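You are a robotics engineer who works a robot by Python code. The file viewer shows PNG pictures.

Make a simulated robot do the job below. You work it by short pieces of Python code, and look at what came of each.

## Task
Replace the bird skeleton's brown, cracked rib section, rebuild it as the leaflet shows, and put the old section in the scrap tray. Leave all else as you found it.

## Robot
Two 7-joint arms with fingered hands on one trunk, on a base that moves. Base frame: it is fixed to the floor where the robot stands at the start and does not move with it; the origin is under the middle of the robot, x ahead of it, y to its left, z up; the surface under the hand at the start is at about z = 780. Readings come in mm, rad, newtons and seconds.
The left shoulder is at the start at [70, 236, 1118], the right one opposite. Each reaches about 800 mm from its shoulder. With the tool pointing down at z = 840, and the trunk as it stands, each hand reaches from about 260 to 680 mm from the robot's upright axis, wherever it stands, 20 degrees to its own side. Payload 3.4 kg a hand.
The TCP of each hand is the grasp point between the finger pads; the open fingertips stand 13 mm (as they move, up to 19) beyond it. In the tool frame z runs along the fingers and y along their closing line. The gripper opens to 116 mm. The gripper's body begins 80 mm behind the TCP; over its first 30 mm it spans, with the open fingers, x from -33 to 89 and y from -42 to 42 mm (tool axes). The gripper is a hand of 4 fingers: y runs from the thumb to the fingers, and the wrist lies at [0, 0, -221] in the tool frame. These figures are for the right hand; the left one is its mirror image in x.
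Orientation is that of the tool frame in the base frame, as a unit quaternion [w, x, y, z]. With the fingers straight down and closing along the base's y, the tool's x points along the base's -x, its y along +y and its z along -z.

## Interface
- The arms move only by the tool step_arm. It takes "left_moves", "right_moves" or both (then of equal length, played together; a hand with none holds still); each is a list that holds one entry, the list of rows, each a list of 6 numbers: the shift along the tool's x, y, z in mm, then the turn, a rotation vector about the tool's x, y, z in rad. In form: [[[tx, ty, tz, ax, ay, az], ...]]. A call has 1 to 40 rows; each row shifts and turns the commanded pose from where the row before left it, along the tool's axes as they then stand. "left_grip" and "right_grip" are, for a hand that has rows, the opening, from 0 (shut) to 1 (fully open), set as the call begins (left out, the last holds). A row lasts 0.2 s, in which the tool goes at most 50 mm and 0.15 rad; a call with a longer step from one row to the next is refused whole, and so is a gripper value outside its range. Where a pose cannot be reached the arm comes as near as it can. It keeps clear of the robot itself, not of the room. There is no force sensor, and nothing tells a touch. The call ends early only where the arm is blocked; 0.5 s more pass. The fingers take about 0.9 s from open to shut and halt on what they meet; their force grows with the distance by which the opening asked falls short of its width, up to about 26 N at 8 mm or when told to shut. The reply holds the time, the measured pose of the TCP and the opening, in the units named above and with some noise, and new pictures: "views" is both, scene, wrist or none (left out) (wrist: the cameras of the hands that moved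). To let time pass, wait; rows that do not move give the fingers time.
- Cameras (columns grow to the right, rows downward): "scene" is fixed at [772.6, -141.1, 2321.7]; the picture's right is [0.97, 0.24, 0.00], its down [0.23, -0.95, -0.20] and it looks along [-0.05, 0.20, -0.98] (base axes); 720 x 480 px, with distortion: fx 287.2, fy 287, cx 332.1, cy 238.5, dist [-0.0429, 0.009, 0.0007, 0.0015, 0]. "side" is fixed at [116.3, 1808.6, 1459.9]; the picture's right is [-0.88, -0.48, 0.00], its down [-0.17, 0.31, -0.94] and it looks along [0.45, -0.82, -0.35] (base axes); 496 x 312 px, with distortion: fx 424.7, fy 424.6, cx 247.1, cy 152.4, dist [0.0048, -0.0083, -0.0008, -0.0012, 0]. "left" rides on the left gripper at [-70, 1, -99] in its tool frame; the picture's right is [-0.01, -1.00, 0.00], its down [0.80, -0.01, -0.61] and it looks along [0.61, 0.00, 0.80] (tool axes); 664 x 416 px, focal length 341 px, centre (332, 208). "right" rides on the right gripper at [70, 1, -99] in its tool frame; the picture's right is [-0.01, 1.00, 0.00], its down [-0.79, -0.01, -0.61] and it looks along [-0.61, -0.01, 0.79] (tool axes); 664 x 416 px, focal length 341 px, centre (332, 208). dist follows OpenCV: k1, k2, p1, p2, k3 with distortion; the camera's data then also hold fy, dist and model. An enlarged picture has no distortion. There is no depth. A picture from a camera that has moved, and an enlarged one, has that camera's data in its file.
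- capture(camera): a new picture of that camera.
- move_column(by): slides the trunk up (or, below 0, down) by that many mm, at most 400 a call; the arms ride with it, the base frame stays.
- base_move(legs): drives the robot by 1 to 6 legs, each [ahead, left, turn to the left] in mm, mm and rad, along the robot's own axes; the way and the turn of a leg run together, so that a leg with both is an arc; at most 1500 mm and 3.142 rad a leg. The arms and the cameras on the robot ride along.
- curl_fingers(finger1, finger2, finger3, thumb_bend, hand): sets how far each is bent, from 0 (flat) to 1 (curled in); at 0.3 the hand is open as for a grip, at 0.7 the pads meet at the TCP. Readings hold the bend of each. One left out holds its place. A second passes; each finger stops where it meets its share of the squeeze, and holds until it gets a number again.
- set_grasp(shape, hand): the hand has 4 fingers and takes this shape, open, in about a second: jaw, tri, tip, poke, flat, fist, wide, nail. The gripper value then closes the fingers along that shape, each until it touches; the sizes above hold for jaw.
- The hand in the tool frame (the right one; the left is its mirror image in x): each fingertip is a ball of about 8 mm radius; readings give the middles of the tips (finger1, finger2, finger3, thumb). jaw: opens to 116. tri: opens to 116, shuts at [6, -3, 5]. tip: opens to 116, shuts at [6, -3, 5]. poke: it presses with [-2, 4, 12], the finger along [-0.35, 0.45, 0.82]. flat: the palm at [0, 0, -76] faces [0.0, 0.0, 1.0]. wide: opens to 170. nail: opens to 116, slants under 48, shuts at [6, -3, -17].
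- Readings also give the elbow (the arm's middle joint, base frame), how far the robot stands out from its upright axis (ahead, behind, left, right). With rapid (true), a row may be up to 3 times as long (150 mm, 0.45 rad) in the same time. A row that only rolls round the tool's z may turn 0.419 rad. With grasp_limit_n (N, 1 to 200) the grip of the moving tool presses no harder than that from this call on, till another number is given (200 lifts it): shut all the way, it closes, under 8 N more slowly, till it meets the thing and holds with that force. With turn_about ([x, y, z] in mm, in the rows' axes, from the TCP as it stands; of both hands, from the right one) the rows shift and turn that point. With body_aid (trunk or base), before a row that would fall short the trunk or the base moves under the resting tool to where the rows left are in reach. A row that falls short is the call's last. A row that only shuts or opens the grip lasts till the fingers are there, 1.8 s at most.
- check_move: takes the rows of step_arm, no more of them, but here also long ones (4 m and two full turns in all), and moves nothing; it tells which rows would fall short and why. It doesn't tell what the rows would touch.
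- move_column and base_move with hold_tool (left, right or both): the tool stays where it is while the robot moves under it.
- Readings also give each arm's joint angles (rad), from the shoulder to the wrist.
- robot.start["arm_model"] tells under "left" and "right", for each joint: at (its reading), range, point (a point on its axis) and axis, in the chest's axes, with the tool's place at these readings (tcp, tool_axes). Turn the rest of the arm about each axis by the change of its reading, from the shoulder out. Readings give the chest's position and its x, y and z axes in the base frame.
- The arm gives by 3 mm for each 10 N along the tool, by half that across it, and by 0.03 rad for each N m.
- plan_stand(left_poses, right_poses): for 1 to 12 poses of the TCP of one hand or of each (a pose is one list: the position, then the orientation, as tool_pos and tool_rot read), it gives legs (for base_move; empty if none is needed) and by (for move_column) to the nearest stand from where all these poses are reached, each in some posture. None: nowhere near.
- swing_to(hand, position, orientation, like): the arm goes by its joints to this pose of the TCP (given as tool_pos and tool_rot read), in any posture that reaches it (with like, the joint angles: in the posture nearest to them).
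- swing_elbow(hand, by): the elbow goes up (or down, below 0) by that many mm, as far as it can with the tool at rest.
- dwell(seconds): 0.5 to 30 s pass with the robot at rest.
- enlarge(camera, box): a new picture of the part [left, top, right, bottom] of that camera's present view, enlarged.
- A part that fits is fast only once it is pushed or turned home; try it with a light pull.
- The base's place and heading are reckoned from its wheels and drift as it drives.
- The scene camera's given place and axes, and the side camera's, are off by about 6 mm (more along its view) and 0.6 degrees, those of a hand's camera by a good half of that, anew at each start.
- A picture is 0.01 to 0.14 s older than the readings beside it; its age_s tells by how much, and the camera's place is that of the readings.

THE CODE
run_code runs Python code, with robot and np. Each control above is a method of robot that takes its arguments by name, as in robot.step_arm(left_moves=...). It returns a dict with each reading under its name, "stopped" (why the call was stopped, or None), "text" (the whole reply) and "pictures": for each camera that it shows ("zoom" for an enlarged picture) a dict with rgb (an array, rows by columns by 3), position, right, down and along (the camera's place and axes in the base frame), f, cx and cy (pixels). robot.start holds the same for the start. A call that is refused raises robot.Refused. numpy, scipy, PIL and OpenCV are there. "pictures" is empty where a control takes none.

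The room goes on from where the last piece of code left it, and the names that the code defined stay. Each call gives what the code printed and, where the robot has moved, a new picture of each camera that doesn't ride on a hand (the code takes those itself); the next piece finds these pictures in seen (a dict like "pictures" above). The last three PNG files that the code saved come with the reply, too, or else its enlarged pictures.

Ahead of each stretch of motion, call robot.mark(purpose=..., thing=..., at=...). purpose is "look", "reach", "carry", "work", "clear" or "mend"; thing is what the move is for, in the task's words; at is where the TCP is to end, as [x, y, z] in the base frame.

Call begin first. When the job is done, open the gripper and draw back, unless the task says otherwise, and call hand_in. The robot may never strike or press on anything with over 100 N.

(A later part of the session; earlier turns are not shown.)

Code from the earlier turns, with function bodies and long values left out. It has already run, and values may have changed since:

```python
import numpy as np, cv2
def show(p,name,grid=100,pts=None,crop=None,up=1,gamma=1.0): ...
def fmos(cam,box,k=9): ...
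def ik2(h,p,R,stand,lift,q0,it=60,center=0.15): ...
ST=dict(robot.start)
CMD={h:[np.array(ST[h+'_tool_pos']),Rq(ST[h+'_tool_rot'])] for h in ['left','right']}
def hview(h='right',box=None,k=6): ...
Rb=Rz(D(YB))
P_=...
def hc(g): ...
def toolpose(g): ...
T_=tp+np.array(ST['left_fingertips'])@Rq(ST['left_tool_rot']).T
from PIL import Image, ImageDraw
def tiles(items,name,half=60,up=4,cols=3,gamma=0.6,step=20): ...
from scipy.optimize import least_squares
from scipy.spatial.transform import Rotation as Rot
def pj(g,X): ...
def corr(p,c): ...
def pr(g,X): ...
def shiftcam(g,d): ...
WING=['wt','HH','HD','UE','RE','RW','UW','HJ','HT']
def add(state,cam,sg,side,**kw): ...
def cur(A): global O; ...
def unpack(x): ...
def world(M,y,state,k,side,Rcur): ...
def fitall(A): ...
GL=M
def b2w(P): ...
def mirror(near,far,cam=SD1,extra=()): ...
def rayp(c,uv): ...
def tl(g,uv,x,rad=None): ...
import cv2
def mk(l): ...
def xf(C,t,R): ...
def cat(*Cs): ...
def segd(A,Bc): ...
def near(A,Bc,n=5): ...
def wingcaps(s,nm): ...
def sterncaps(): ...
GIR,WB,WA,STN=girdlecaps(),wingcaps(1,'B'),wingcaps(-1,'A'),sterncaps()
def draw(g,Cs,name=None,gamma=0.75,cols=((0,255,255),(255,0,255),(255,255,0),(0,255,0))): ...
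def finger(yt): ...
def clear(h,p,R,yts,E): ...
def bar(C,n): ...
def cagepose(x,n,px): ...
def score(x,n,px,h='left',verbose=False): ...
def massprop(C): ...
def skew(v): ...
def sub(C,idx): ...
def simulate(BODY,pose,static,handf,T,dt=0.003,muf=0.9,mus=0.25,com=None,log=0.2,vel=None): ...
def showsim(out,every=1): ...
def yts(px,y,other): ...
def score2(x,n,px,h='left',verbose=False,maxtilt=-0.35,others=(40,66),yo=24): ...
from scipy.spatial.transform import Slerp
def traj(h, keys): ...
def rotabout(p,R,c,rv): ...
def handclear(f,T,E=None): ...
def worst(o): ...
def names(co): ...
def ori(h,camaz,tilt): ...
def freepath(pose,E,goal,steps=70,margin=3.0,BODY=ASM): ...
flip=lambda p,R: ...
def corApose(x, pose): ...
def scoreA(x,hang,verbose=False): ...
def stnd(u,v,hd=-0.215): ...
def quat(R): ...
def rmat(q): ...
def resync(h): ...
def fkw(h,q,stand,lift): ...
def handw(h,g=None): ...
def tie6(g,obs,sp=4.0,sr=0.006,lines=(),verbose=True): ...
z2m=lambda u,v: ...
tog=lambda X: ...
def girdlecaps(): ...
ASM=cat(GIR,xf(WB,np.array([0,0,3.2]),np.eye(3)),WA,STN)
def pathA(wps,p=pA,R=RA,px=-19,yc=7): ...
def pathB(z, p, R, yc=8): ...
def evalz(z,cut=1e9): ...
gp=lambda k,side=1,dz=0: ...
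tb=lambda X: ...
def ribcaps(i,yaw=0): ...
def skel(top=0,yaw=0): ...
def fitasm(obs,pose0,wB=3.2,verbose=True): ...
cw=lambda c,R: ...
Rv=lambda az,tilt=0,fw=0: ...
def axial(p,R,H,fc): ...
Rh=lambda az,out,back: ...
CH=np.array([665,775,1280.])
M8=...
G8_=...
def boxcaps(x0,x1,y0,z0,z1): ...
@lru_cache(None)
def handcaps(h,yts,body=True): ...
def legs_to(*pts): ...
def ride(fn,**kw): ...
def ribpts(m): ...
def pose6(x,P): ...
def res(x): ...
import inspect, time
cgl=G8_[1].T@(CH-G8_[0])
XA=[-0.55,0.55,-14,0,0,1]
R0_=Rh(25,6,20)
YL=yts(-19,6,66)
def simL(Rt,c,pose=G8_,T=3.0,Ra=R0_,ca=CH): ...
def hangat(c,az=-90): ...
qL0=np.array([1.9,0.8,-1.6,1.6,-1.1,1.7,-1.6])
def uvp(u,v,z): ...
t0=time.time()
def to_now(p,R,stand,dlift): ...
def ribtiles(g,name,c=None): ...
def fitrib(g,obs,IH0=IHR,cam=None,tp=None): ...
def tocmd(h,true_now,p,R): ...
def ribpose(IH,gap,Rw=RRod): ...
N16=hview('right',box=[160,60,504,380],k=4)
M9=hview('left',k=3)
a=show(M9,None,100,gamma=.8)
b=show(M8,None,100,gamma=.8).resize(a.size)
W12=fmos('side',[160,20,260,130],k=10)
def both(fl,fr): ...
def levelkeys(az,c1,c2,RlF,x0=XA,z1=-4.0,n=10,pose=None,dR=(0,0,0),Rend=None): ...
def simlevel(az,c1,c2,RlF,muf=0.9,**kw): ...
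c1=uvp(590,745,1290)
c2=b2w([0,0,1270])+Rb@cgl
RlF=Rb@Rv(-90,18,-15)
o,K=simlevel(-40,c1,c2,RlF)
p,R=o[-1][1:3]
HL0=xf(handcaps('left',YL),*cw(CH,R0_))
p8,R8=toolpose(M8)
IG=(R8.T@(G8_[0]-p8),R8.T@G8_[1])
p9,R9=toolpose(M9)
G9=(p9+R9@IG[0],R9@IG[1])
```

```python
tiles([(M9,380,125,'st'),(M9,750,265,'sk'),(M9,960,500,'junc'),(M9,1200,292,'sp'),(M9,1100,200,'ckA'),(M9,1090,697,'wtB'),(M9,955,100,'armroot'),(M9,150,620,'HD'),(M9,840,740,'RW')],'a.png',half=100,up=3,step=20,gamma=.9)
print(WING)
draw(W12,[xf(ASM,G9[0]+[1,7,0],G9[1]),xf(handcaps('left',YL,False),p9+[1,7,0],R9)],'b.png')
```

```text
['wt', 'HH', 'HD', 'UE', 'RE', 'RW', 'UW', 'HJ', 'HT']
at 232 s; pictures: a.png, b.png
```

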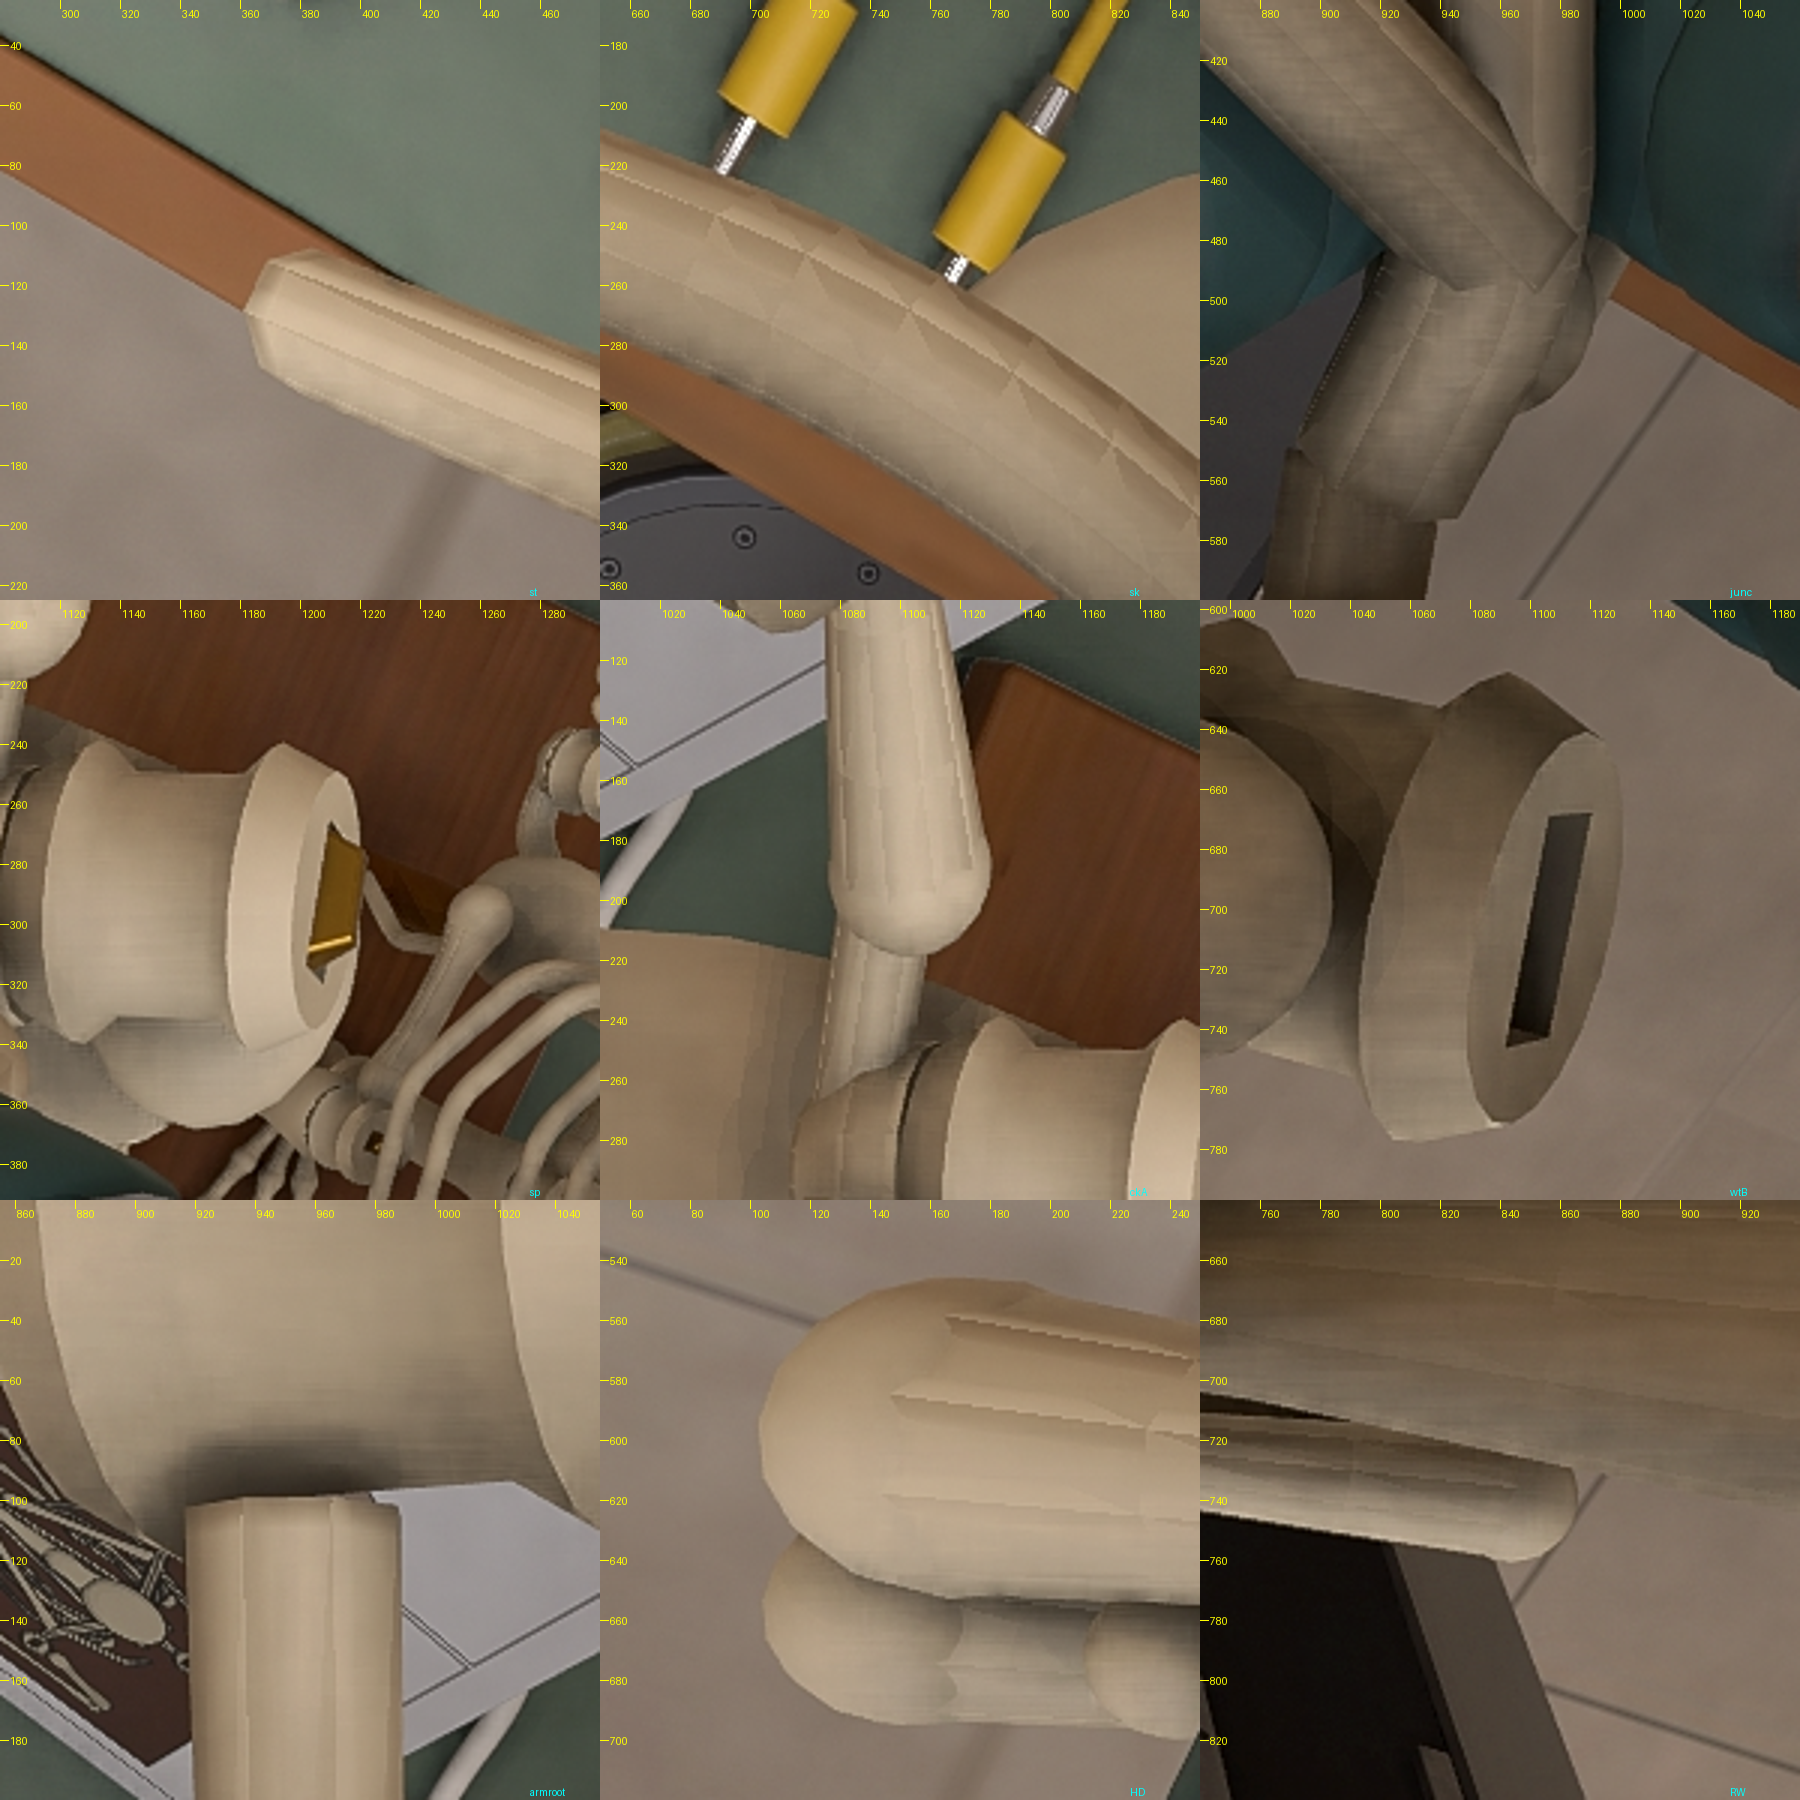

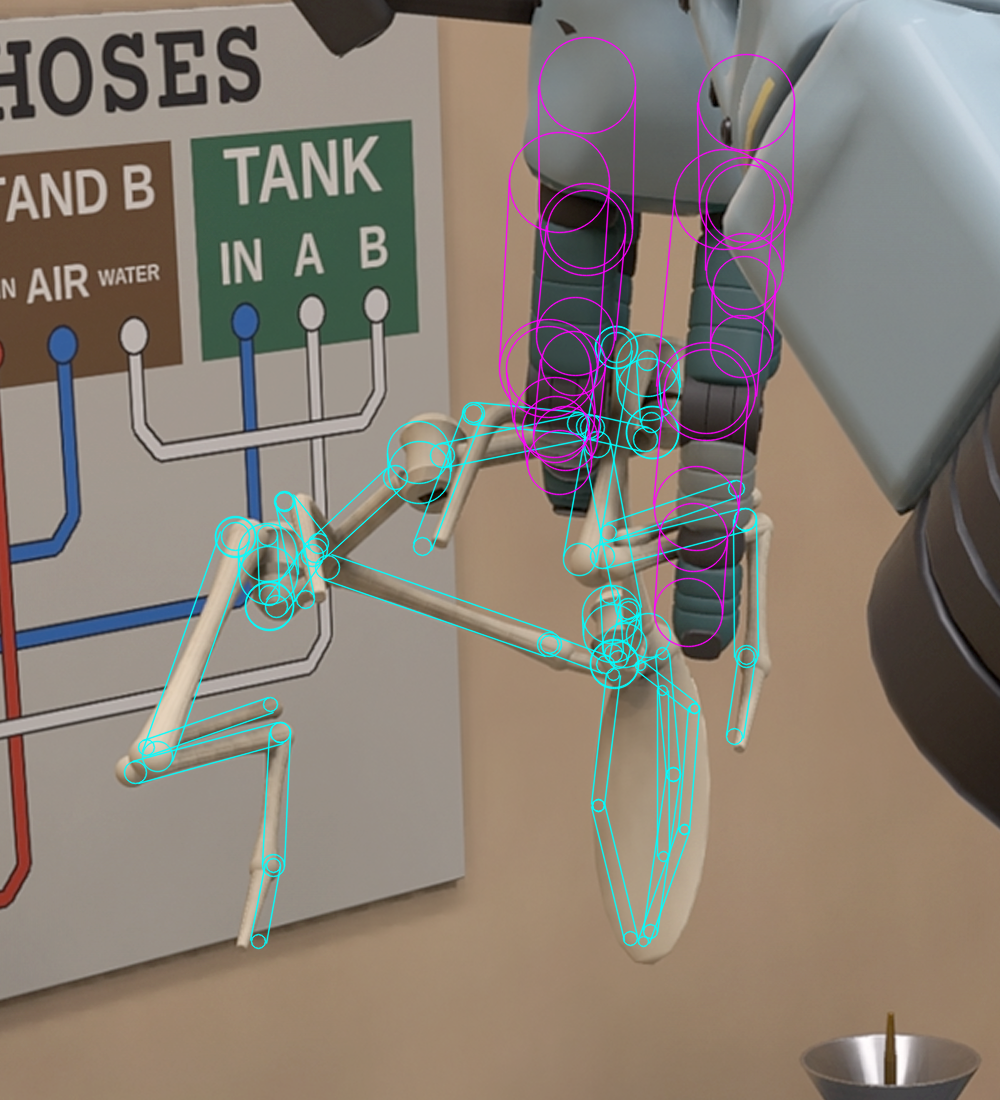

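```python
c9=hc(M9); HL9=xf(handcaps('left',YL),p9,R9)
obsM=[('st',1,(378,132)),('sk',1,(745,275)),('aend',1,(925,565)),('sp',1,(1218,290)),('ck',-1,(1103,190)),('wt',1,(1106,706)),('HH',1,(975,690)),('HD',1,(160,595)),('UE',1,(140,662)),('RW',1,(850,742)),('stop',1,(1208,293))]
obsS=[('st',1,(440,542)),('st',-1,(318,598)),('HD',-1,(152,755)),('HT',-1,(243,945)),('HT',1,(740,748)),('TIP',1,(650,958)),('HD',1,(588,568)),('ck',-1,(562,653)),('HH',-1,(248,538)),('HJ',-1,(264,865)),('HJ',1,(757,668)),('UW',-1,(282,735))]
def Pk(k,side,wB): return GL[k]*[1,side,1]+([0,0,wB] if (k in WING and side>0) else 0)
def resf(x):
    t=G9[0]+x[:3]; R=Rot.from_rotvec(x[3:6]).as_matrix()@G9[1]; r=[]
    for cam,ob,sh in ((c9,obsM,0),(W12,obsS,x[6:8])):
        for k,side,uv in ob:
            X=t+R@Pk(k,side,x[8]); sg=(2.5 if k in('HD','UE','RE','RW','UW','HJ','HT','TIP','KC','KL','st','sk') else 0.8)*cam['f']/np.linalg.norm(X-cam['position'])
            r+=list((pj(cam,X)+sh-uv)/sg)
    r+=list((pj(c9,t+R@[0.2,7.5,-11.3])-(953,105))/8)
    r+=list((pj(W12,t+R@[0,0,-20])+x[6:8]-(432,494))/4)
    d=segd(xf(ASM,t,R),HL9)[0]; r+=list(np.minimum(d.min(1),0)*2)
    return np.array(r)
s=least_squares(resf,np.r_[np.zeros(8),3.2],x_scale='jac',loss='soft_l1'); print(s.x.round(3)); print(s.fun[:50].round(1))
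G9b=(G9[0]+s.x[:3],Rot.from_rotvec(s.x[3:6]).as_matrix()@G9[1]); print(near(xf(ASM,*G9b),HL9,6),G9b[1][2])
draw(c9,[xf(ASM,*G9b),xf(handcaps('left',YL,False),p9,R9)],'a.png')
o=simulate(ASM,G9b,None,lambda t:HL9,2.0,log=0.4); showsim(o)
```

```text
[-0.24 -1.6   2.84  0.03 -0.01 -0.01 -7.44 20.08  3.37]
[-0.  -0.4  0.5  0.5  6.1 -1.1  0.4  0.7  1.1 -0.4 -0.3  0.5 -0.   1.4 -0.6  1.  -0.8  1.  -0.6  0.3  0.1 -0.2 -0.6  0.3 -0.2 -0.2  1.1 -0.7  1.5 -0.7 -0.2
 -0.6 -0.9 -0.7  0.1 -0.9 -1.4  0.9  0.1 -0.3  1.1 -0.1 -0.4 -0.4  0.5 -0.1  1.1 -0.8  0.5  1.5]
[('armB', 'tip-x+y', -1.9), ('armB', 'tip-x-y', -1.6), ('scapB', 'tip-x+y', -1.3), ('ulnaB', 'mid+x+y', -0.7), ('ulnaB', 'tip+x+y', -0.7), ('humB', 'mid-x+y', -0.5)] [0.57 0.4  0.72]
0.0 [ 731.  921. 1306.] up(g) [0.57 0.4  0.72] yawZ -58 armB/tip-x-y:0.03 scapB/tip-x+y:0.03
0.4 [ 730.  921. 1312.] up(g) [0.65 0.31 0.69] yawZ -66 armB/tip-x+y:13.58 armB/tip-x-y:14.15 corB/tip-x+y:1.0 corB/tip-x-y:4.82 scapB/tip-x+y:2.4 humB/mid-x+y:0.43 ulnaB/tip+x+y:0.04 ulnaB/mid+x+y:0.64
0.8 [ 730.  921. 1312.] up(g) [0.65 0.31 0.69] yawZ -66 armB/tip-x+y:3.49 armB/tip-x-y:1.88 corB/tip-x-y:0.86 humB/mid-x+y:0.19 ulnaB/mid+x+y:0.33
1.2 [ 730.  921. 1312.] up(g) [0.65 0.32 0.69] yawZ -66 armB/tip-x+y:1.04 armB/tip-x-y:0.57 corB/tip-x-y:0.07 humB/mid-x+y:0.51 ulnaB/mid+x+y:0.39
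1.6 [ 730.  921. 1312.] up(g) [0.65 0.32 0.7 ] yawZ -66 armB/tip-x+y:0.58 armB/tip-x-y:0.4 humB/mid-x+y:0.53 ulnaB/mid+x+y:0.44
2.0 [ 730.  920. 1312.] up(g) [0.64 0.32 0.7 ] yawZ -66 armB/tip-x+y:0.56 armB/tip-x-y:0.39 humB/mid-x+y:0.52 ulnaB/mid+x+y:0.44
at 232 s; pictures: a.png
```

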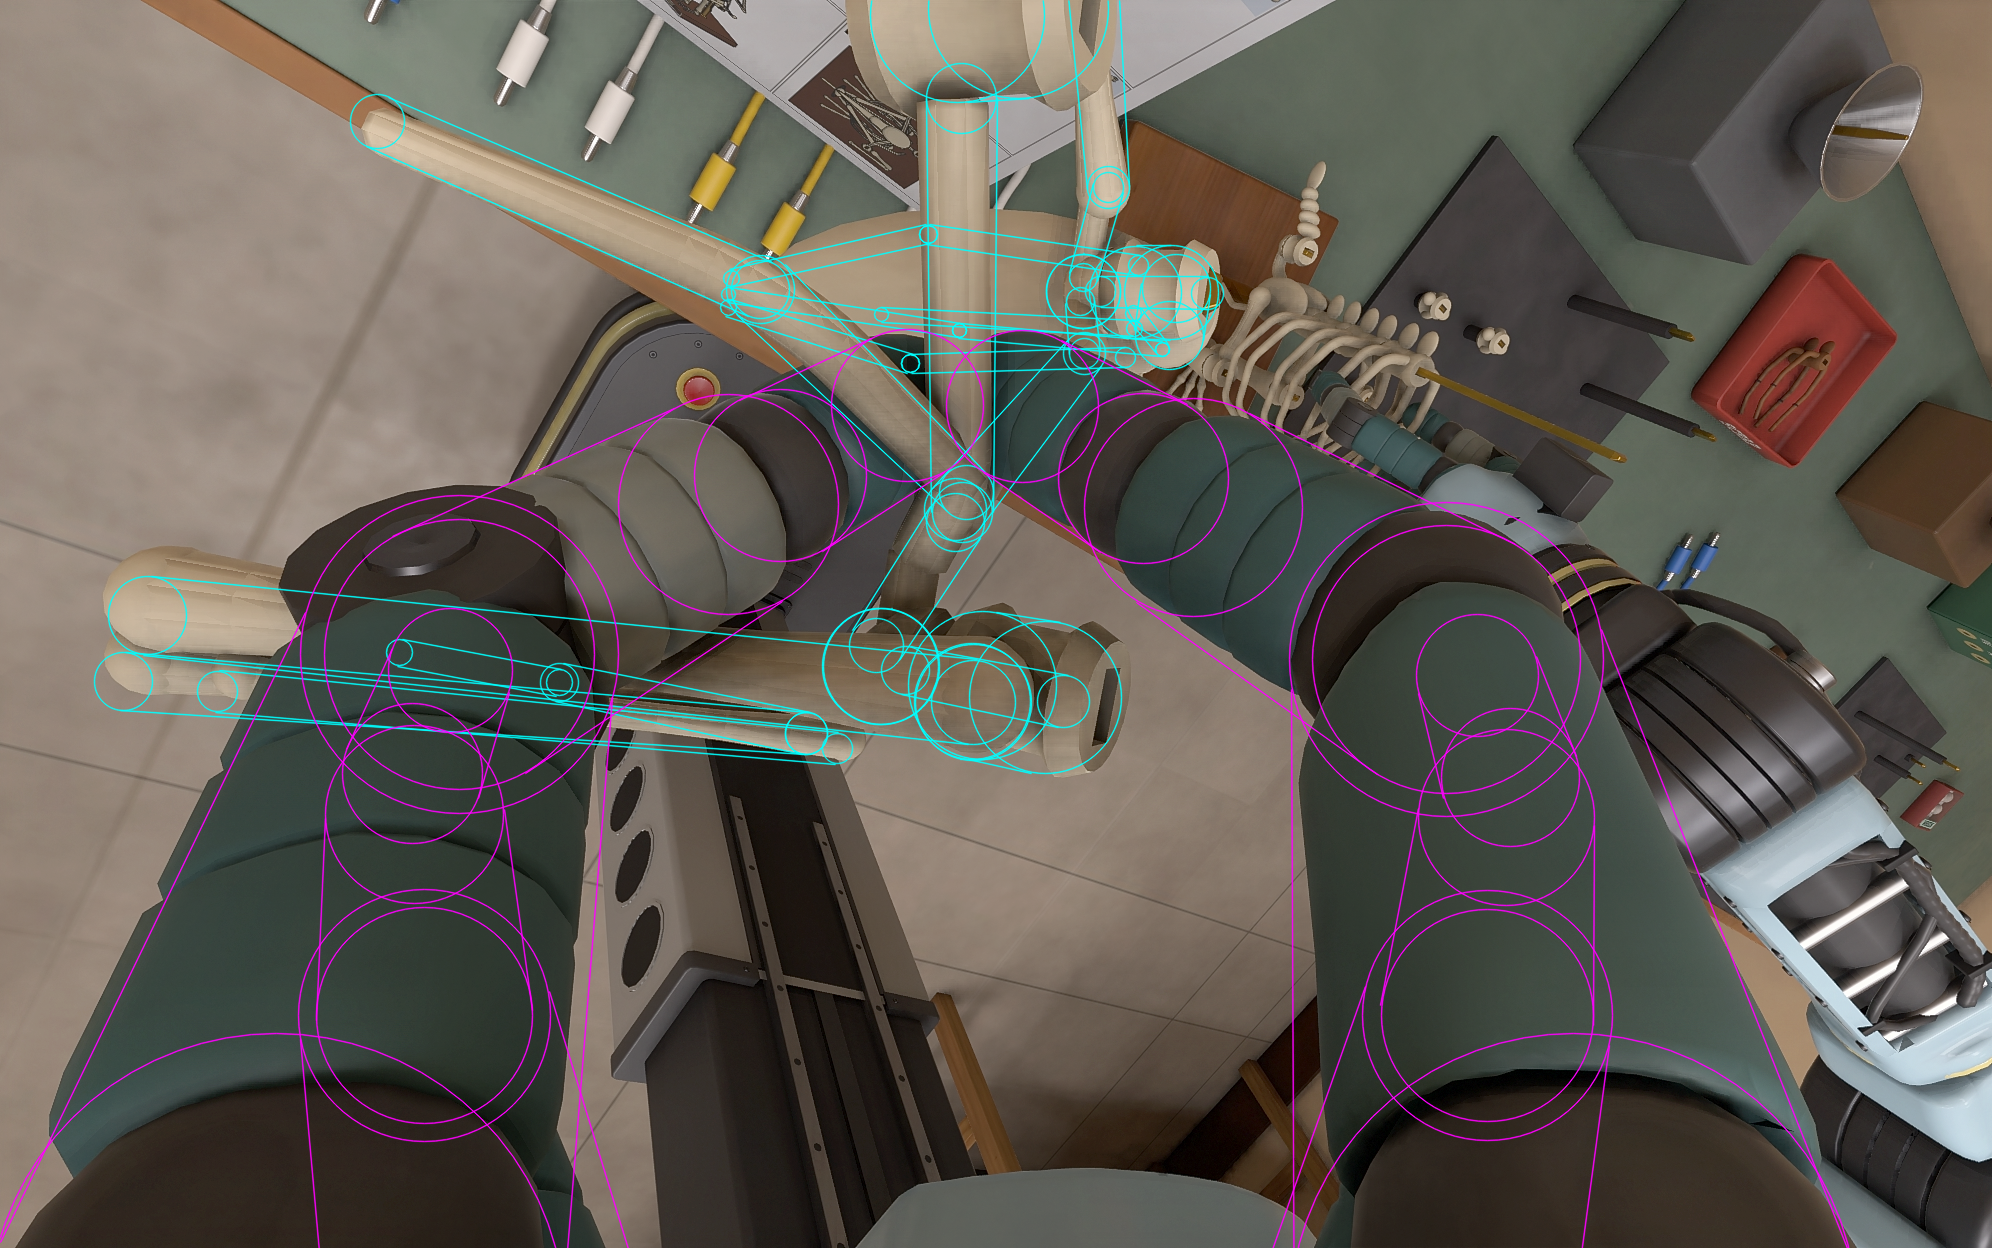

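```python
from matplotlib.path import Path as MPath
def finger(yt):
    a=np.radians(np.interp(yt,[0,6,27,45,66],[39,36,27,11,-10])); T=np.array([yt,np.interp(yt,[0,4,8],[2,4.5,5])]); Dp=T+18.5*np.array([np.sin(a),-np.cos(a)]); Bs=np.array([26,-80.])
    d=Dp-Bs; L=min(np.linalg.norm(d),75.4); u=d/np.linalg.norm(d); l1=(43**2-32.5**2+L*L)/(2*L); P=Bs+u*l1+np.array([u[1],-u[0]])*np.sqrt(max(43**2-l1*l1,0))
    return T,Dp,P,Bs
handcaps.cache_clear()
print(finger(6.1),finger(66))
YL=yts(-19,6.1,66)
HL9=xf(handcaps('left',YL),p9,R9); print(near(xf(ASM,*G9b),HL9,6))
T_,Dp_,P_,Bs_=finger(6.1); RING=MPath([T_,Dp_,P_,Bs_,Bs_*[-1,1],P_*[-1,1],Dp_*[-1,1],T_*[-1,1],T_])
LOOP=np.array([[0,0,-11.3],[-11.8,43,-11.8],[-15.9,42.5,-14.8],[-69.4,12.7,-24.1],[-80,0,-30],[-69.4,-12.7,-24.1],[-15.9,-42.5,-14.8],[-11.8,-43,-11.8],[0,0,-11.3]])
def linked(p,R,x0=-19):
    L=(LOOP-p)@R; n=0
    for a,b in zip(L[:-1],L[1:]):
        if (a[0]-x0)*(b[0]-x0)<0:
            q=a+(b-a)*(x0-a[0])/(b[0]-a[0])
            if RING.contains_point(q[1:]): n+=np.sign(b[0]-a[0])
    return n
print(linked(G9b[1].T@(p9-G9b[0]),G9b[1].T@R9))
HLc=handcaps('left',YL,False); iw=np.array([n in WB['n'] for n in ASM['n']])
gr=np.array([[x,y,z] for x in np.arange(-24,6,2.) for y in np.arange(18,50,2.) for z in np.arange(-22,4,2.)])
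sub=[i for i,n in enumerate(ASM['n']) if n.endswith('B') or n in('hub','shub','sball','seatS','pegS','corA')]
AS=dict(a=ASM['a'][sub],b=ASM['b'][sub],r=ASM['r'][sub],n=[ASM['n'][i] for i in sub]); iws=iw[sub]
def clr(c,R):
    p=c-R@[-19,0,-8]; d=segd(AS,xf(HLc,p,R))[0].min(1); return d[~iws].min(),d[iws].min(),linked(p,R)
from scipy.optimize import minimize
def bestring(R):
    out=[]
    for c0 in ([-8,38,-12],[-6,30,-12],[-14,42,-14]):
        f=lambda c:(lambda a,b,l:-min(a,b)+(0 if l else 30))(*clr(c,R))
        s=minimize(f,c0,method='Nelder-Mead',options=dict(xatol=.2,fatol=.05,initial_simplex=np.vstack([c0,c0+3*np.eye(3)])));out.append((-s.fun,s.x))
    return max(out,key=lambda o:o[0])
t0=time.time()
for az in (-110,-90,-70,-50):
    print('az',az)
    for out in (0,15,30):
        print('  out',out,'|'.join(f' back {b}: {m:.1f} {c.round()}' for b in (0,15,30,45) for m,c in [bestring(Rh(az,out,b))]))
print(time.time()-t0)
```

```text
Traceback (most recent call last):
  File "code180", line 1, in <module>
    from matplotlib.path import Path as MPath
ModuleNotFoundError: No module named 'matplotlib'
at 232 s; pictures: none, as the robot has not moved
```

```python
def finger(yt):
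    a=np.radians(np.interp(yt,[0,6,27,45,66],[39,36,27,11,-10])); T=np.array([yt,np.interp(yt,[0,4,8],[2,4.5,5])]); Dp=T+18.5*np.array([np.sin(a),-np.cos(a)]); Bs=np.array([26,-80.])
    d=Dp-Bs; L=min(np.linalg.norm(d),75.4); u=d/np.linalg.norm(d); l1=(43**2-32.5**2+L*L)/(2*L); P=Bs+u*l1+np.array([u[1],-u[0]])*np.sqrt(max(43**2-l1*l1,0))
    return T,Dp,P,Bs
handcaps.cache_clear()
print(finger(6.1),finger(66))
YL=yts(-19,6.1,66)
HL9=xf(handcaps('left',YL),p9,R9); print(near(xf(ASM,*G9b),HL9,6))
T_,Dp_,P_,Bs_=finger(6.1); RING=np.array([T_,Dp_,P_,Bs_,Bs_*[-1,1],P_*[-1,1],Dp_*[-1,1],T_*[-1,1]],np.float32)
LOOP=np.array([[0,0,-11.3],[-11.8,43,-11.8],[-15.9,42.5,-14.8],[-69.4,12.7,-24.1],[-80,0,-30],[-69.4,-12.7,-24.1],[-15.9,-42.5,-14.8],[-11.8,-43,-11.8],[0,0,-11.3]])
def linked(p,R,x0=-19):
    L=(LOOP-p)@R; n=0
    for a,b in zip(L[:-1],L[1:]):
        if (a[0]-x0)*(b[0]-x0)<0:
            q=a+(b-a)*(x0-a[0])/(b[0]-a[0])
            if cv2.pointPolygonTest(RING,(float(q[1]),float(q[2])),False)>0: n+=np.sign(b[0]-a[0])
    return n
print(linked(G9b[1].T@(p9-G9b[0]),G9b[1].T@R9))
HLc=handcaps('left',YL,False); iw=np.array([n in WB['n'] for n in ASM['n']])
sub=[i for i,n in enumerate(ASM['n']) if n.endswith('B') or n in('hub','shub','sball','seatS','pegS','corA')]
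AS=dict(a=ASM['a'][sub],b=ASM['b'][sub],r=ASM['r'][sub],n=[ASM['n'][i] for i in sub]); iws=iw[sub]
def clr(c,R):
    p=c-R@[-19,0,-8]; d=segd(AS,xf(HLc,p,R))[0].min(1); return d[~iws].min(),d[iws].min(),linked(p,R)
from scipy.optimize import minimize
def bestring(R):
    out=[]
    for c0 in ([-8,38,-12],[-6,30,-12],[-14,42,-14]):
        c0=np.array(c0,float); f=lambda c:(lambda a,b,l:-min(a,b)+(0 if l else 30))(*clr(c,R))
        s=minimize(f,c0,method='Nelder-Mead',options=dict(xatol=.2,fatol=.05,initial_simplex=np.vstack([c0,c0+3*np.eye(3)])));out.append((-s.fun,s.x))
    return max(out,key=lambda o:o[0])
t0=time.time()
for az in (-110,-90,-70,-50):
    print('az',az)
    for out in (0,15,30):
        print('  out',out,'|'.join(f' back {b}: {m:.1f} {c.round()}' for b in (0,15,30,45) for m,c in [bestring(Rh(az,out,b))]))
print(time.time()-t0)
```

```text
(array([6.1 , 4.76]), array([ 16.96, -10.21]), array([ 34.17, -37.78]), array([ 26., -80.])) (array([66.,  5.]), array([ 62.79, -13.22]), array([ 48.41, -43.3 ]), array([ 26., -80.]))
[('armB', 'tip-x+y', -1.0), ('armB', 'tip-x-y', -0.7), ('ulnaB', 'mid+x+y', -0.7), ('ulnaB', 'tip+x+y', -0.7), ('humB', 'mid-x+y', -0.5), ('scapB', 'tip-x+y', -0.4)]
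1.0
az -110
  out 0  back 0: 2.8 [  1.   6. -23.]| back 15: 3.8 [ -4.  12. -28.]| back 30: 12.6 [-17. -10. -37.]| back 45: 9.6 [-19.   7. -32.]
  out 15  back 0: 1.1 [ -1.  13. -21.]| back 15: 2.5 [ -5.  19. -18.]| back 30: 4.2 [-10.  15. -26.]| back 45: 2.7 [ -7.  18. -14.]
  out 30  back 0: -0.4 [ -2.  19. -14.]| back 15: 2.0 [ -6.  14. -22.]| back 30: 3.2 [ -9.  14. -21.]| back 45: -5.8 [ -3.  37. -12.]
az -90
  out 0  back 0: 5.7 [ -0.  11. -24.]| back 15: 5.2 [ -3.  10. -24.]| back 30: -4.1 [-6. 26. -6.]| back 45: -4.6 [ -4.  34. -18.]
  out 15  back 0: 5.3 [ -0.   7. -26.]| back 15: 7.1 [ -9.  -2. -37.]| back 30: -4.0 [ -3.  35. -17.]| back 45: -4.5 [ -3.  37. -10.]
  out 30  back 0: 3.6 [  0.   4. -24.]| back 15: -0.8 [ -2.  18. -10.]| back 30: -2.8 [ -4.  33. -19.]| back 45: -6.2 [  0.  29. -16.]
az -70
  out 0  back 0: -0.7 [  1.  34. -23.]| back 15: 2.8 [  1.  29. -46.]| back 30: 0.8 [ -8.  31. -26.]| back 45: -0.3 [ -8.  32. -23.]
  out 15  back 0: -1.1 [  2.  32. -24.]| back 15: -0.3 [ -3.  33. -21.]| back 30: 0.2 [ -6.  33. -19.]| back 45: -0.8 [ -8.  33. -23.]
  out 30  back 0: -2.8 [-6. 25. -6.]| back 15: -0.6 [ -2.  30. -23.]| back 30: -2.0 [ -8.  39. -12.]| back 45: -1.4 [ -8.  34. -22.]
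az -50
  out 0  back 0: 1.6 [ -4.  35. -21.]| back 15: 1.9 [ -6.  31. -25.]| back 30: 2.9 [ -9.  26. -26.]| back 45: 2.1 [-10.  26. -22.]
  out 15  back 0: 2.6 [  9.  35. -43.]| back 15: -1.0 [ -5.  34. -18.]| back 30: -0.1 [ -6.  29. -17.]| back 45: -0.6 [ -6.  26. -20.]
  out 30  back 0: 1.6 [  5.  32. -31.]| back 15: -4.7 [ -6.  36. -11.]| back 30: -4.0 [ -5.  32. -12.]| back 45: -3.2 [-20.  33. -27.]
2.607330560684204
at 232 s; pictures: none, as the robot has not moved
```

```python
Rrel=G9b[1].T@R9; crel=G9b[1].T@(p9+R9@[-19,0,-8]-G9b[0]); print(crel,'\n',Rrel)
s_=least_squares(lambda x:Rot.from_matrix(Rh(*x)@Rrel.T).as_rotvec(),[-55,10,60]); print('rel az,out,back',s_.x,s_.cost)
def bestloc(R,c0,w=0.04):
    c0=np.array(c0,float); f=lambda c:(lambda a,b,l:-min(a,b,2.5)+(0 if l==1 else 30))(*clr(c,R))+w*np.linalg.norm(c-crel)
    best=None
    for st in (c0,c0+[0,-5,-5],c0+[0,-3,-12]):
        s=minimize(f,st,method='Nelder-Mead',options=dict(xatol=.1,fatol=.02,initial_simplex=np.vstack([st,st+2*np.eye(3)])))
        if best is None or s.fun<best.fun: best=s
    a,b,l=clr(best.x,R); return min(a,b),best.x
print('now',clr(crel,Rrel),bestloc(Rrel,crel))
for out in (-15,0,10,20):
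    print('out',out)
    for az in (-85,-70,-55,-40,-25):
        print('  az',az,'|'.join(f' b{b}: {m:4.1f} {c.round()}' for b in (15,30,45,60,75) for m,c in [bestloc(Rh(az,out,b),crel)]))
```

```text
[ -7.19  38.06 -10.12] 
 [[-0.56  0.43 -0.71]
 [ 0.82  0.13 -0.56]
 [-0.15 -0.89 -0.42]]
rel az,out,back [-72.65  19.04  63.35] 8.718123019514347e-15
now (np.float64(-0.9567637672965983), np.float64(-0.6502545893517286), np.float64(1.0)) (np.float64(-0.7258264079514234), array([ -7.52,  38.07, -10.34]))
out -15
  az -85  b15: -3.8 [ -0.  35. -25.]| b30: -3.8 [ -3.  35. -24.]| b45: -4.0 [ -5.  34. -25.]| b60: -5.1 [-7. 37. -9.]| b75: -4.9 [ -4.  38. -12.]
  az -70  b15:  2.5 [ -2.  33. -39.]| b30:  0.3 [ -7.  32. -29.]| b45:  0.6 [-13.  30. -33.]| b60: -2.1 [ -5.  33. -12.]| b75: -2.6 [ -4.  36. -12.]
  az -55  b15:  2.5 [ -8.  34. -26.]| b30:  2.5 [-10.  31. -24.]| b45:  2.5 [-10.  29. -20.]| b60:  1.0 [ -8.  31. -14.]| b75: -0.9 [ -7.  35. -13.]
  az -40  b15:  0.1 [ -7.  33. -17.]| b30:  1.2 [ -8.  29. -20.]| b45:  2.5 [-10.  25. -20.]| b60:  0.8 [ -8.  29. -12.]| b75: -3.4 [ -3.  30. -13.]
  az -25  b15: -1.8 [ -6.  28. -17.]| b30: -1.6 [ -6.  25. -18.]| b45: -1.3 [ -6.  22. -16.]| b60: -3.7 [ -1.  23. -11.]| b75: -4.1 [-0. 31. -9.]
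out 0
  az -85  b15: -3.5 [ -0.  35. -22.]| b30: -3.1 [ -3.  34. -23.]| b45: -3.4 [ -5.  34. -18.]| b60: -3.6 [-3. 38. -7.]| b75: -3.8 [ -3.  39. -11.]
  az -70  b15: -0.4 [ -3.  34. -21.]| b30:  0.5 [ -6.  32. -23.]| b45: -0.5 [ -7.  33. -16.]| b60: -1.3 [ -5.  36. -10.]| b75: -1.9 [ -5.  37. -12.]
  az -55  b15:  2.5 [ -7.  32. -26.]| b30:  2.5 [ -9.  31. -23.]| b45:  2.5 [-10.  29. -19.]| b60:  1.0 [ -9.  32. -13.]| b75: -2.3 [ -3.  35. -10.]
  az -40  b15: -3.1 [ -7.  35. -10.]| b30:  0.3 [ -6.  26. -21.]| b45:  0.4 [ -7.  23. -19.]| b60: -1.5 [ -5.  28. -10.]| b75: -3.7 [-2. 32. -9.]
  az -25  b15: -2.8 [ -4.  26. -17.]| b30: -2.8 [-13.  43. -25.]| b45:  0.8 [-20.  33. -29.]| b60:  0.8 [-19.  34. -22.]| b75: -0.8 [-15.  41. -15.]
out 10
  az -85  b15: -3.3 [ -1.  34. -21.]| b30: -2.8 [ -4.  34. -20.]| b45: -3.9 [-4. 37. -9.]| b60: -3.6 [-4. 41. -8.]| b75: -3.2 [ -4.  39. -11.]
  az -70  b15: -0.3 [ -3.  34. -20.]| b30:  0.9 [ -6.  31. -23.]| b45: -0.6 [ -8.  33. -23.]| b60: -0.9 [ -7.  37. -10.]| b75: -1.4 [ -6.  38. -11.]
  az -55  b15:  2.5 [ -5.  30. -27.]| b30:  2.4 [ -8.  28. -24.]| b45:  1.0 [ -8.  27. -23.]| b60: -0.9 [ -7.  32. -12.]| b75: -2.6 [ -3.  34. -10.]
  az -40  b15: -5.2 [ -2.  38. -19.]| b30: -1.1 [ -5.  26. -18.]| b45: -1.7 [ -5.  23. -15.]| b60: -3.9 [-3. 29. -8.]| b75: -1.8 [-21.  38. -15.]
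  az -25  b15: -4.1 [ -2.  24. -17.]| b30: -3.1 [-11.  45. -22.]| b45:  0.3 [-15.  37. -27.]| b60:  0.5 [-16.  36. -22.]| b75: -1.0 [-17.  30. -12.]
out 20
  az -85  b15: -3.1 [ -1.  34. -19.]| b30: -2.2 [ -4.  33. -20.]| b45: -4.6 [-4. 42. -7.]| b60: -3.8 [-9. 41. -9.]| b75: -2.5 [ -6.  40. -12.]
  az -70  b15: -0.5 [ -3.  32. -21.]| b30: -0.5 [ -7.  35. -16.]| b45: -0.8 [ -9.  33. -24.]| b60: -0.8 [ -8.  37. -11.]| b75: -2.0 [ -5.  37. -11.]
  az -55  b15:  0.8 [ -5.  32. -20.]| b30: -0.1 [ -6.  31. -17.]| b45: -1.2 [ -6.  29. -17.]| b60: -2.9 [-4. 33. -9.]| b75: -4.2 [-1. 33. -9.]
  az -40  b15: -1.6 [  3.  23. -32.]| b30: -1.5 [ -2.  21. -22.]| b45: -2.6 [-18.  38. -22.]| b60: -7.3 [-10.  36. -20.]| b75: -8.9 [ -6.  41. -10.]
  az -25  b15: -3.6 [ -9.  48. -22.]| b30: -2.2 [-10.  41. -26.]| b45: -2.0 [-13.  41. -24.]| b60: -0.7 [-15.  38. -20.]| b75: -0.9 [-15.  26. -11.]
at 232 s; pictures: none, as the robot has not moved
```

```python
IG=(R9.T@(G9b[0]-p9),R9.T@G9b[1])
Rh0=CMD['left'][1].copy(); print(least_squares(lambda x:Rot.from_matrix(Rh(*x)@Rh0.T).as_rotvec(),[25,6,20]).x)
def hangat(c,az):
    Rt=Rh(az,6,20); p,_=cw(c,Rt); return Rt,p+Rt@IG[0],Rt@IG[1]
def levelkeys(az,c1,hub2,rel1=(-57,-3,38),cg1=(-9,31,-15),x0=XA,x1=None,n=12,pose=None,Rend=None):
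    Rt,ph,Rhg=hangat(c1,az)
    if pose is not None: ph,Rhg=pose
    x1=np.array(x1 if x1 is not None else [x0[0],x0[1],-4,0,0,0],float); x0=np.array(x0,float)
    cg0=Rhg.T@(c1-ph); Rend=Rb if Rend is None else Rend; cg1=np.array(cg1,float); c2=hub2+Rend@cg1
    sg=Slerp([0,1],Rot.from_matrix([Rhg,Rend])); sl=Slerp([0,1],Rot.from_matrix([Rhg.T@Rt,Rh(*rel1)])); out=[]
    for f in np.linspace(0,1,n+1):
        s=f*f*(3-2*f); c=c1+(c2-c1)*s; Rg=sg(s).as_matrix(); pg=c-Rg@(cg0+(cg1-cg0)*s)
        q,Q=corApose(x0+(x1-x0)*s,(pg,Rg)); out.append((cw(c,Rg@sl(s).as_matrix()),(q,Q),(pg,Rg)))
    return out
def simlevel(K,muf=0.9,com=None,T=4.0):
    n=len(K)-1
    kl=[(0,*K[0][0],YL)]+[(0.8+2.4*i/n,*k[0],YL) for i,k in enumerate(K)]
    kr=[(0,*K[0][1],(20,)*4),(0.2,*K[0][1],(20,)*4)]+[(0.8+2.4*i/n,*k[1],(7.6,)*4) for i,k in enumerate(K)]
    o=simulate(ASM,K[0][2],None,both(traj('left',kl),traj('right',kr)),T,muf=muf,log=0.4,com=com)
    p,R=o[-1][1:3]; print('end: hub off',(p-K[-1][2][0]).round(1),'rot',np.degrees(Rot.from_matrix(R@K[-1][2][1].T).as_rotvec()).round(1))
    return o
c1=uvp(590,745,1290); hub2=b2w([0,0,1255])
K=levelkeys(-45,c1,hub2); o=simlevel(K); showsim(o)
st=list(ST['robot x, y, heading'])
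for lift in (210,316):
    ql,qr=qL0,np.array([.8,.7,-.6,1.8,2,-1.1,-1.3]); print('lift',lift)
    KK=K[::4]+[tuple((a[0]-[0,0,dz],a[1]) for a in K[-1]) for dz in (100,210)]
    for l,r,g in KK:
        ql,e1,m1,el1=ik2('left',*l,st,lift,ql); qr,e2,m2,el2=ik2('right',*r,st,lift,qr)
        print(ql.round(2),round(e1,1),round(m1,2),'|',qr.round(2),round(e2,1),round(m2,2),near(xf(handcaps('left',YL),*l),xf(handcaps('right',(7.6,)*4),*r),1))
```

```text
[24.2  6.  20. ]
end: hub off [-2.1 -3.6 -0.2] rot [-2.5  0.1 -2.8]
0.0 [ 748.  571. 1286.] up(g) [0.57 0.4  0.72] yawZ -127 
0.4 [ 748.  572. 1289.] up(g) [0.6  0.36 0.72] yawZ -130 armB/Ltip-x+y:6.98 armB/Ltip-x-y:9.47 corB/Ltip-x-y:4.35 scapB/Ltip-x+y:0.29 humB/Lmid-x+y:0.46 ulnaB/Ltip+x+y:2.5 ulnaB/Lmid+x+y:0.72
0.8 [ 747.  572. 1289.] up(g) [0.6  0.36 0.72] yawZ -131 armB/Ltip-x+y:2.82 armB/Ltip-x-y:1.84 corB/Ltip-x-y:0.78 humB/Lmid-x+y:0.19 ulnaB/Ltip+x+y:0.32
1.2 [ 745.  571. 1285.] up(g) [0.57 0.36 0.74] yawZ -130 armB/Ltip-x+y:0.54 armB/Ltip-x-y:0.79 corB/Ltip-x-y:0.03 humB/Lmid-x+y:0.44 ulnaB/Ltip+x+y:0.31 ulnaB/Lmid+x+y:0.02
1.6 [ 740.  570. 1277.] up(g) [0.48 0.35 0.8 ] yawZ -130 armB/Ltip-x+y:0.2 armB/Ltip-x-y:0.48 corB/Ltip-x-y:0.09 humB/Lmid-x+y:0.3 ulnaB/Ltip+x+y:0.24 ulnaB/Lmid+x+y:0.05 corA/tip+x-y:0.09
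2.0 [ 731.  570. 1270.] up(g) [0.36 0.21 0.91] yawZ -141 armB/Ltip-x+y:0.07 armB/Ltip-x-y:3.01 corB/Ltip-x-y:1.71 scapB/Ltip-x+y:2.95 corA/tip+x-y:0.72 humB/Lmid-x+y:0.69
2.39 [ 724.  570. 1265.] up(g) [0.24 0.04 0.97] yawZ -167 armB/Ltip-x-y:5.45 corB/Ltip-x-y:2.88 scapB/Ltip-x+y:4.72 corA/tip+x-y:0.83 humB/Lmid-x+y:0.69
2.79 [ 719.  572. 1260.] up(g) [ 0.13 -0.09  0.99] yawZ 147 armB/Ltip-x-y:3.73 corB/Ltip-x-y:1.99 scapB/Ltip-x+y:3.82 corA/tip+x-y:0.67 humB/Lmid-x+y:0.33
3.19 [ 720.  570. 1255.] up(g) [-0.   -0.04  1.  ] yawZ 85 armB/Ltip-x-y:0.13 corB/Ltip-x-y:0.14 scapB/Ltip-x+y:0.44 corA/tip+x-y:0.25 corA/tip-x-y:0.05
3.59 [ 720.  570. 1255.] up(g) [-0.   -0.04  1.  ] yawZ 85 corB/Ltip-x-y:0.05 scapB/Ltip-x+y:0.21 corA/tip+x-y:0.24 corA/tip-x-y:0.11
3.99 [ 720.  570. 1255.] up(g) [-0.   -0.04  1.  ] yawZ 85 corB/Ltip-x-y:0.05 scapB/Ltip-x+y:0.21 corA/tip+x-y:0.24 corA/tip-x-y:0.12
lift 210
[ 1.89  0.65 -1.51  1.56 -1.03  1.58 -1.12] 0.0 0.43 | [ 0.73  0.61 -0.73  1.94  1.53 -0.77 -0.93] 0.0 0.57 [('tip-x-y', 'mid+x+y', 30.4)]
[ 1.84  0.64 -1.51  1.52 -0.97  1.6  -1.19] 0.0 0.41 | [ 0.9   0.72 -0.85  2.04  1.41 -0.86 -0.58] 0.0 0.47 [('tip-x-y', 'mid+x+y', 30.4)]
[ 1.75  0.61 -1.52  1.42 -0.86  1.65 -1.34] 0.0 0.35 | [ 1.35  0.74 -1.14  2.07  1.45 -1.13 -0.16] 0.0 0.44 [('tip+x-y', 'prox+x+y', 21.8)]
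[ 1.71  0.59 -1.53  1.36 -0.81  1.69 -1.43] 0.0 0.32 | [ 1.57  0.66 -1.29  2.01  1.55 -1.28 -0.02] 0.0 0.51 [('tip+x-y', 'prox+x+y', 19.4)]
[ 1.51  0.6  -1.55  1.4  -0.95  1.56 -1.52] 0.0 0.45 | [ 1.31  0.69 -1.33  2.06  1.29 -1.17 -0.03] 0.0 0.46 [('tip+x-y', 'prox+x+y', 19.4)]
[ 1.28  0.55 -1.54  1.29 -1.1   1.45 -1.66] 0.0 0.55 | [ 0.95  0.65 -1.29  1.97  1.   -1.08 -0.14] 0.0 0.55 [('tip+x-y', 'prox+x+y', 19.4)]
lift 316
[ 1.66  0.71 -1.53  1.7  -1.21  1.41 -1.13] 0.0 0.59 | [ 0.48  0.53 -0.69  1.81  1.57 -0.72 -1.27] 0.0 0.7 [('tip-x-y', 'mid+x+y', 30.4)]
[ 1.62  0.7  -1.53  1.63 -1.14  1.44 -1.22] 0.0 0.57 | [ 0.62  0.67 -0.83  1.96  1.33 -0.75 -0.83] 0.0 0.55 [('tip-x-y', 'mid+x+y', 30.4)]
[ 1.54  0.64 -1.54  1.48 -1.02  1.51 -1.41] 0.0 0.5 | [ 1.    0.74 -1.12  2.08  1.18 -1.04 -0.25] 0.0 0.43 [('tip+x-y', 'prox+x+y', 21.8)]
[ 1.49  0.6  -1.54  1.4  -0.96  1.55 -1.53] 0.0 0.45 | [ 1.27  0.68 -1.31  2.05  1.26 -1.18 -0.04] 0.0 0.46 [('tip+x-y', 'prox+x+y', 19.4)]
[ 1.29  0.55 -1.54  1.29 -1.1   1.46 -1.65] 0.0 0.55 | [ 0.96  0.65 -1.29  1.97  1.01 -1.09 -0.13] 0.0 0.54 [('tip+x-y', 'prox+x+y', 19.4)]
[ 1.07  0.4  -1.51  1.   -1.22  1.39 -1.85] 0.0 0.62 | [ 0.65  0.55 -1.2   1.75  0.82 -0.95 -0.33] 0.0 0.77 [('tip+x-y', 'prox+x+y', 19.4)]
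at 232 s; pictures: none, as the robot has not moved
```

```python
def levelkeys2(az,c1,hub2,rels,cgs,xs,n=16,pose=None,Rend=None):
    """rels,cgs,xs: lists of (s,value) over the levelling, s from 0 to 1; s<0 = before the turning starts"""
    Rt,ph,Rhg=hangat(c1,az)
    if pose is not None: ph,Rhg=pose
    cg0=Rhg.T@(c1-ph); Rend=Rb if Rend is None else Rend; c2=hub2+Rend@np.array(cgs[-1][1],float)
    sg=Slerp([0,1],Rot.from_matrix([Rhg,Rend])); sl=Slerp([0]+[r[0] for r in rels],Rot.from_matrix([Rhg.T@Rt]+[Rh(*r[1]) for r in rels])); out=[]
    ip=lambda L,s:np.array([np.interp(s,[a for a,_ in L],[v[i] for _,v in L]) for i in range(len(L[0][1]))])
    for f in np.linspace(0,1,n+1):
        s=f*f*(3-2*f); c=c1+(c2-c1)*s; Rg=sg(s).as_matrix(); pg=c-Rg@ip([(0,cg0)]+cgs,s)
        q,Q=corApose(ip(xs,s),(pg,Rg)); out.append((cw(c,Rg@sl(min(s,1)).as_matrix()),(q,Q),(pg,Rg)))
    return out
def simlevel(K,muf=0.9,com=None,T=3.8,verbose=False,start=None):
    n=len(K)-1
    kl=[(0,*K[0][0],YL)]+[(0.8+2.4*i/n,*k[0],YL) for i,k in enumerate(K)]
    kr=[(0,*K[0][1],(20,)*4),(0.2,*K[0][1],(20,)*4)]+[(0.8+2.4*i/n,*k[1],(7.6,)*4) for i,k in enumerate(K)]
    fl=traj('left',kl); o=simulate(ASM,start or K[0][2],None,both(fl,traj('right',kr)),T,muf=muf,log=0.06,com=com)
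    drag=0; dn=0; fm=0; fw=0
    for a,b in zip(o[:-1],o[1:]):
        if a[0]<0.9: continue
        fm=max([fm]+list(b[3].values())); best=0; worst=0
        for (bn,hn),v in b[3].items():
            if bn in WB['n'] and hn[0]=='L' and v>0.05:
                H=fl(a[0]); W=xf(ASM,a[1],a[2]); i,j=W['n'].index(bn),H['n'].index(hn[1:]); d,c1_,c2_=segd(W,H); P=(c1_[i,j]+c2_[i,j])/2
                pa,Ra=fl.pose(a[0]); pb,Rb_=fl.pose(b[0]); Pb=pb+Rb_@Ra.T@(P-pa); dz=(b[2].T@(Pb-b[1]))[2]-(a[2].T@(P-a[1]))[2]; best=max(best,dz); worst=min(worst,dz); fw=max(fw,v)
        drag+=best; dn+=worst
    p,R=o[-1][1:3]; print('hub off',(p-K[-1][2][0]).round(1),'rot',np.degrees(Rot.from_matrix(R@K[-1][2][1].T).as_rotvec()).round(1),'Fmax',round(fm,1),'Fwing',round(fw,1),'drag up/down',round(drag,1),round(dn,1),{f'{a}/{b}':float(v) for (a,b),v in o[-1][3].items()})
    if verbose: showsim(o[::6])
    return o
X0=[-0.55,0.55,-14,0,0,1]; X1=[-0.55,0.55,-4,0,0,0]; Xm=[-0.55,0.55,-5,0,0,-1]
t0=time.time()
for name,rels,cgs in (('A',[(1,(-57,-3,38))],[(1,(-9,31,-15))]),
                      ('B',[(0.35,(-62,4,61)),(1,(-58,0,55))],[(0.35,(-8,35,-11)),(1,(-9,33,-12))]),
                      ('C',[(0.35,(-62,4,61)),(1,(-57,-3,45))],[(0.35,(-8,35,-11)),(1,(-9,32,-14))]),
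                      ('D',[(1,(-66,10,60))],[(1,(-8,36,-11))])):
    K=levelkeys2(-45,c1,hub2,rels,cgs,[(0,X0),(0.12,Xm),(1,X1)]); print(name); o=simlevel(K)
print(time.time()-t0)
```

```text
A
hub off [-2.  -3.6 -0.2] rot [-2.4  0.2 -2.7] Fmax 5.2 Fwing 0.6 drag up/down 11.5 -0.0 {'corB/Ltip-x-y': 0.05, 'scapB/Ltip-x+y': 0.21, 'corA/tip+x-y': 0.24, 'corA/tip-x-y': 0.12}
B
hub off [-2.2 -1.9 -0. ] rot [-1.3 -0.1 -1.8] Fmax 0.9 Fwing 0.6 drag up/down 2.7 -0.0 {'scapB/Ltip-x+y': 0.24, 'corA/tip+x-y': 0.24, 'corA/tip-x-y': 0.1}
C
hub off [-2.3 -2.6 -0.2] rot [-2.3 -0.1 -2.7] Fmax 4.3 Fwing 0.6 drag up/down 5.5 0 {'corB/Ltip-x-y': 0.29, 'scapB/Ltip-x+y': 0.49, 'corA/tip+x-y': 0.37}
D
hub off [-0.9 -0.3 -0.1] rot [-0.3 -0.3 -1. ] Fmax 0.8 Fwing 0.4 drag up/down 2.0 -0.0 {'armB/Ltip-x-y': 0.26, 'scapB/Ltip-x+y': 0.18, 'corA/tip+x+y': 0.29, 'corA/tip+x-y': 0.09, 'corA/tip-x-y': 0.17, 'humB/Lmid-x+y': 0.02}
12.54307222366333
at 232 s; pictures: none, as the robot has not moved
```

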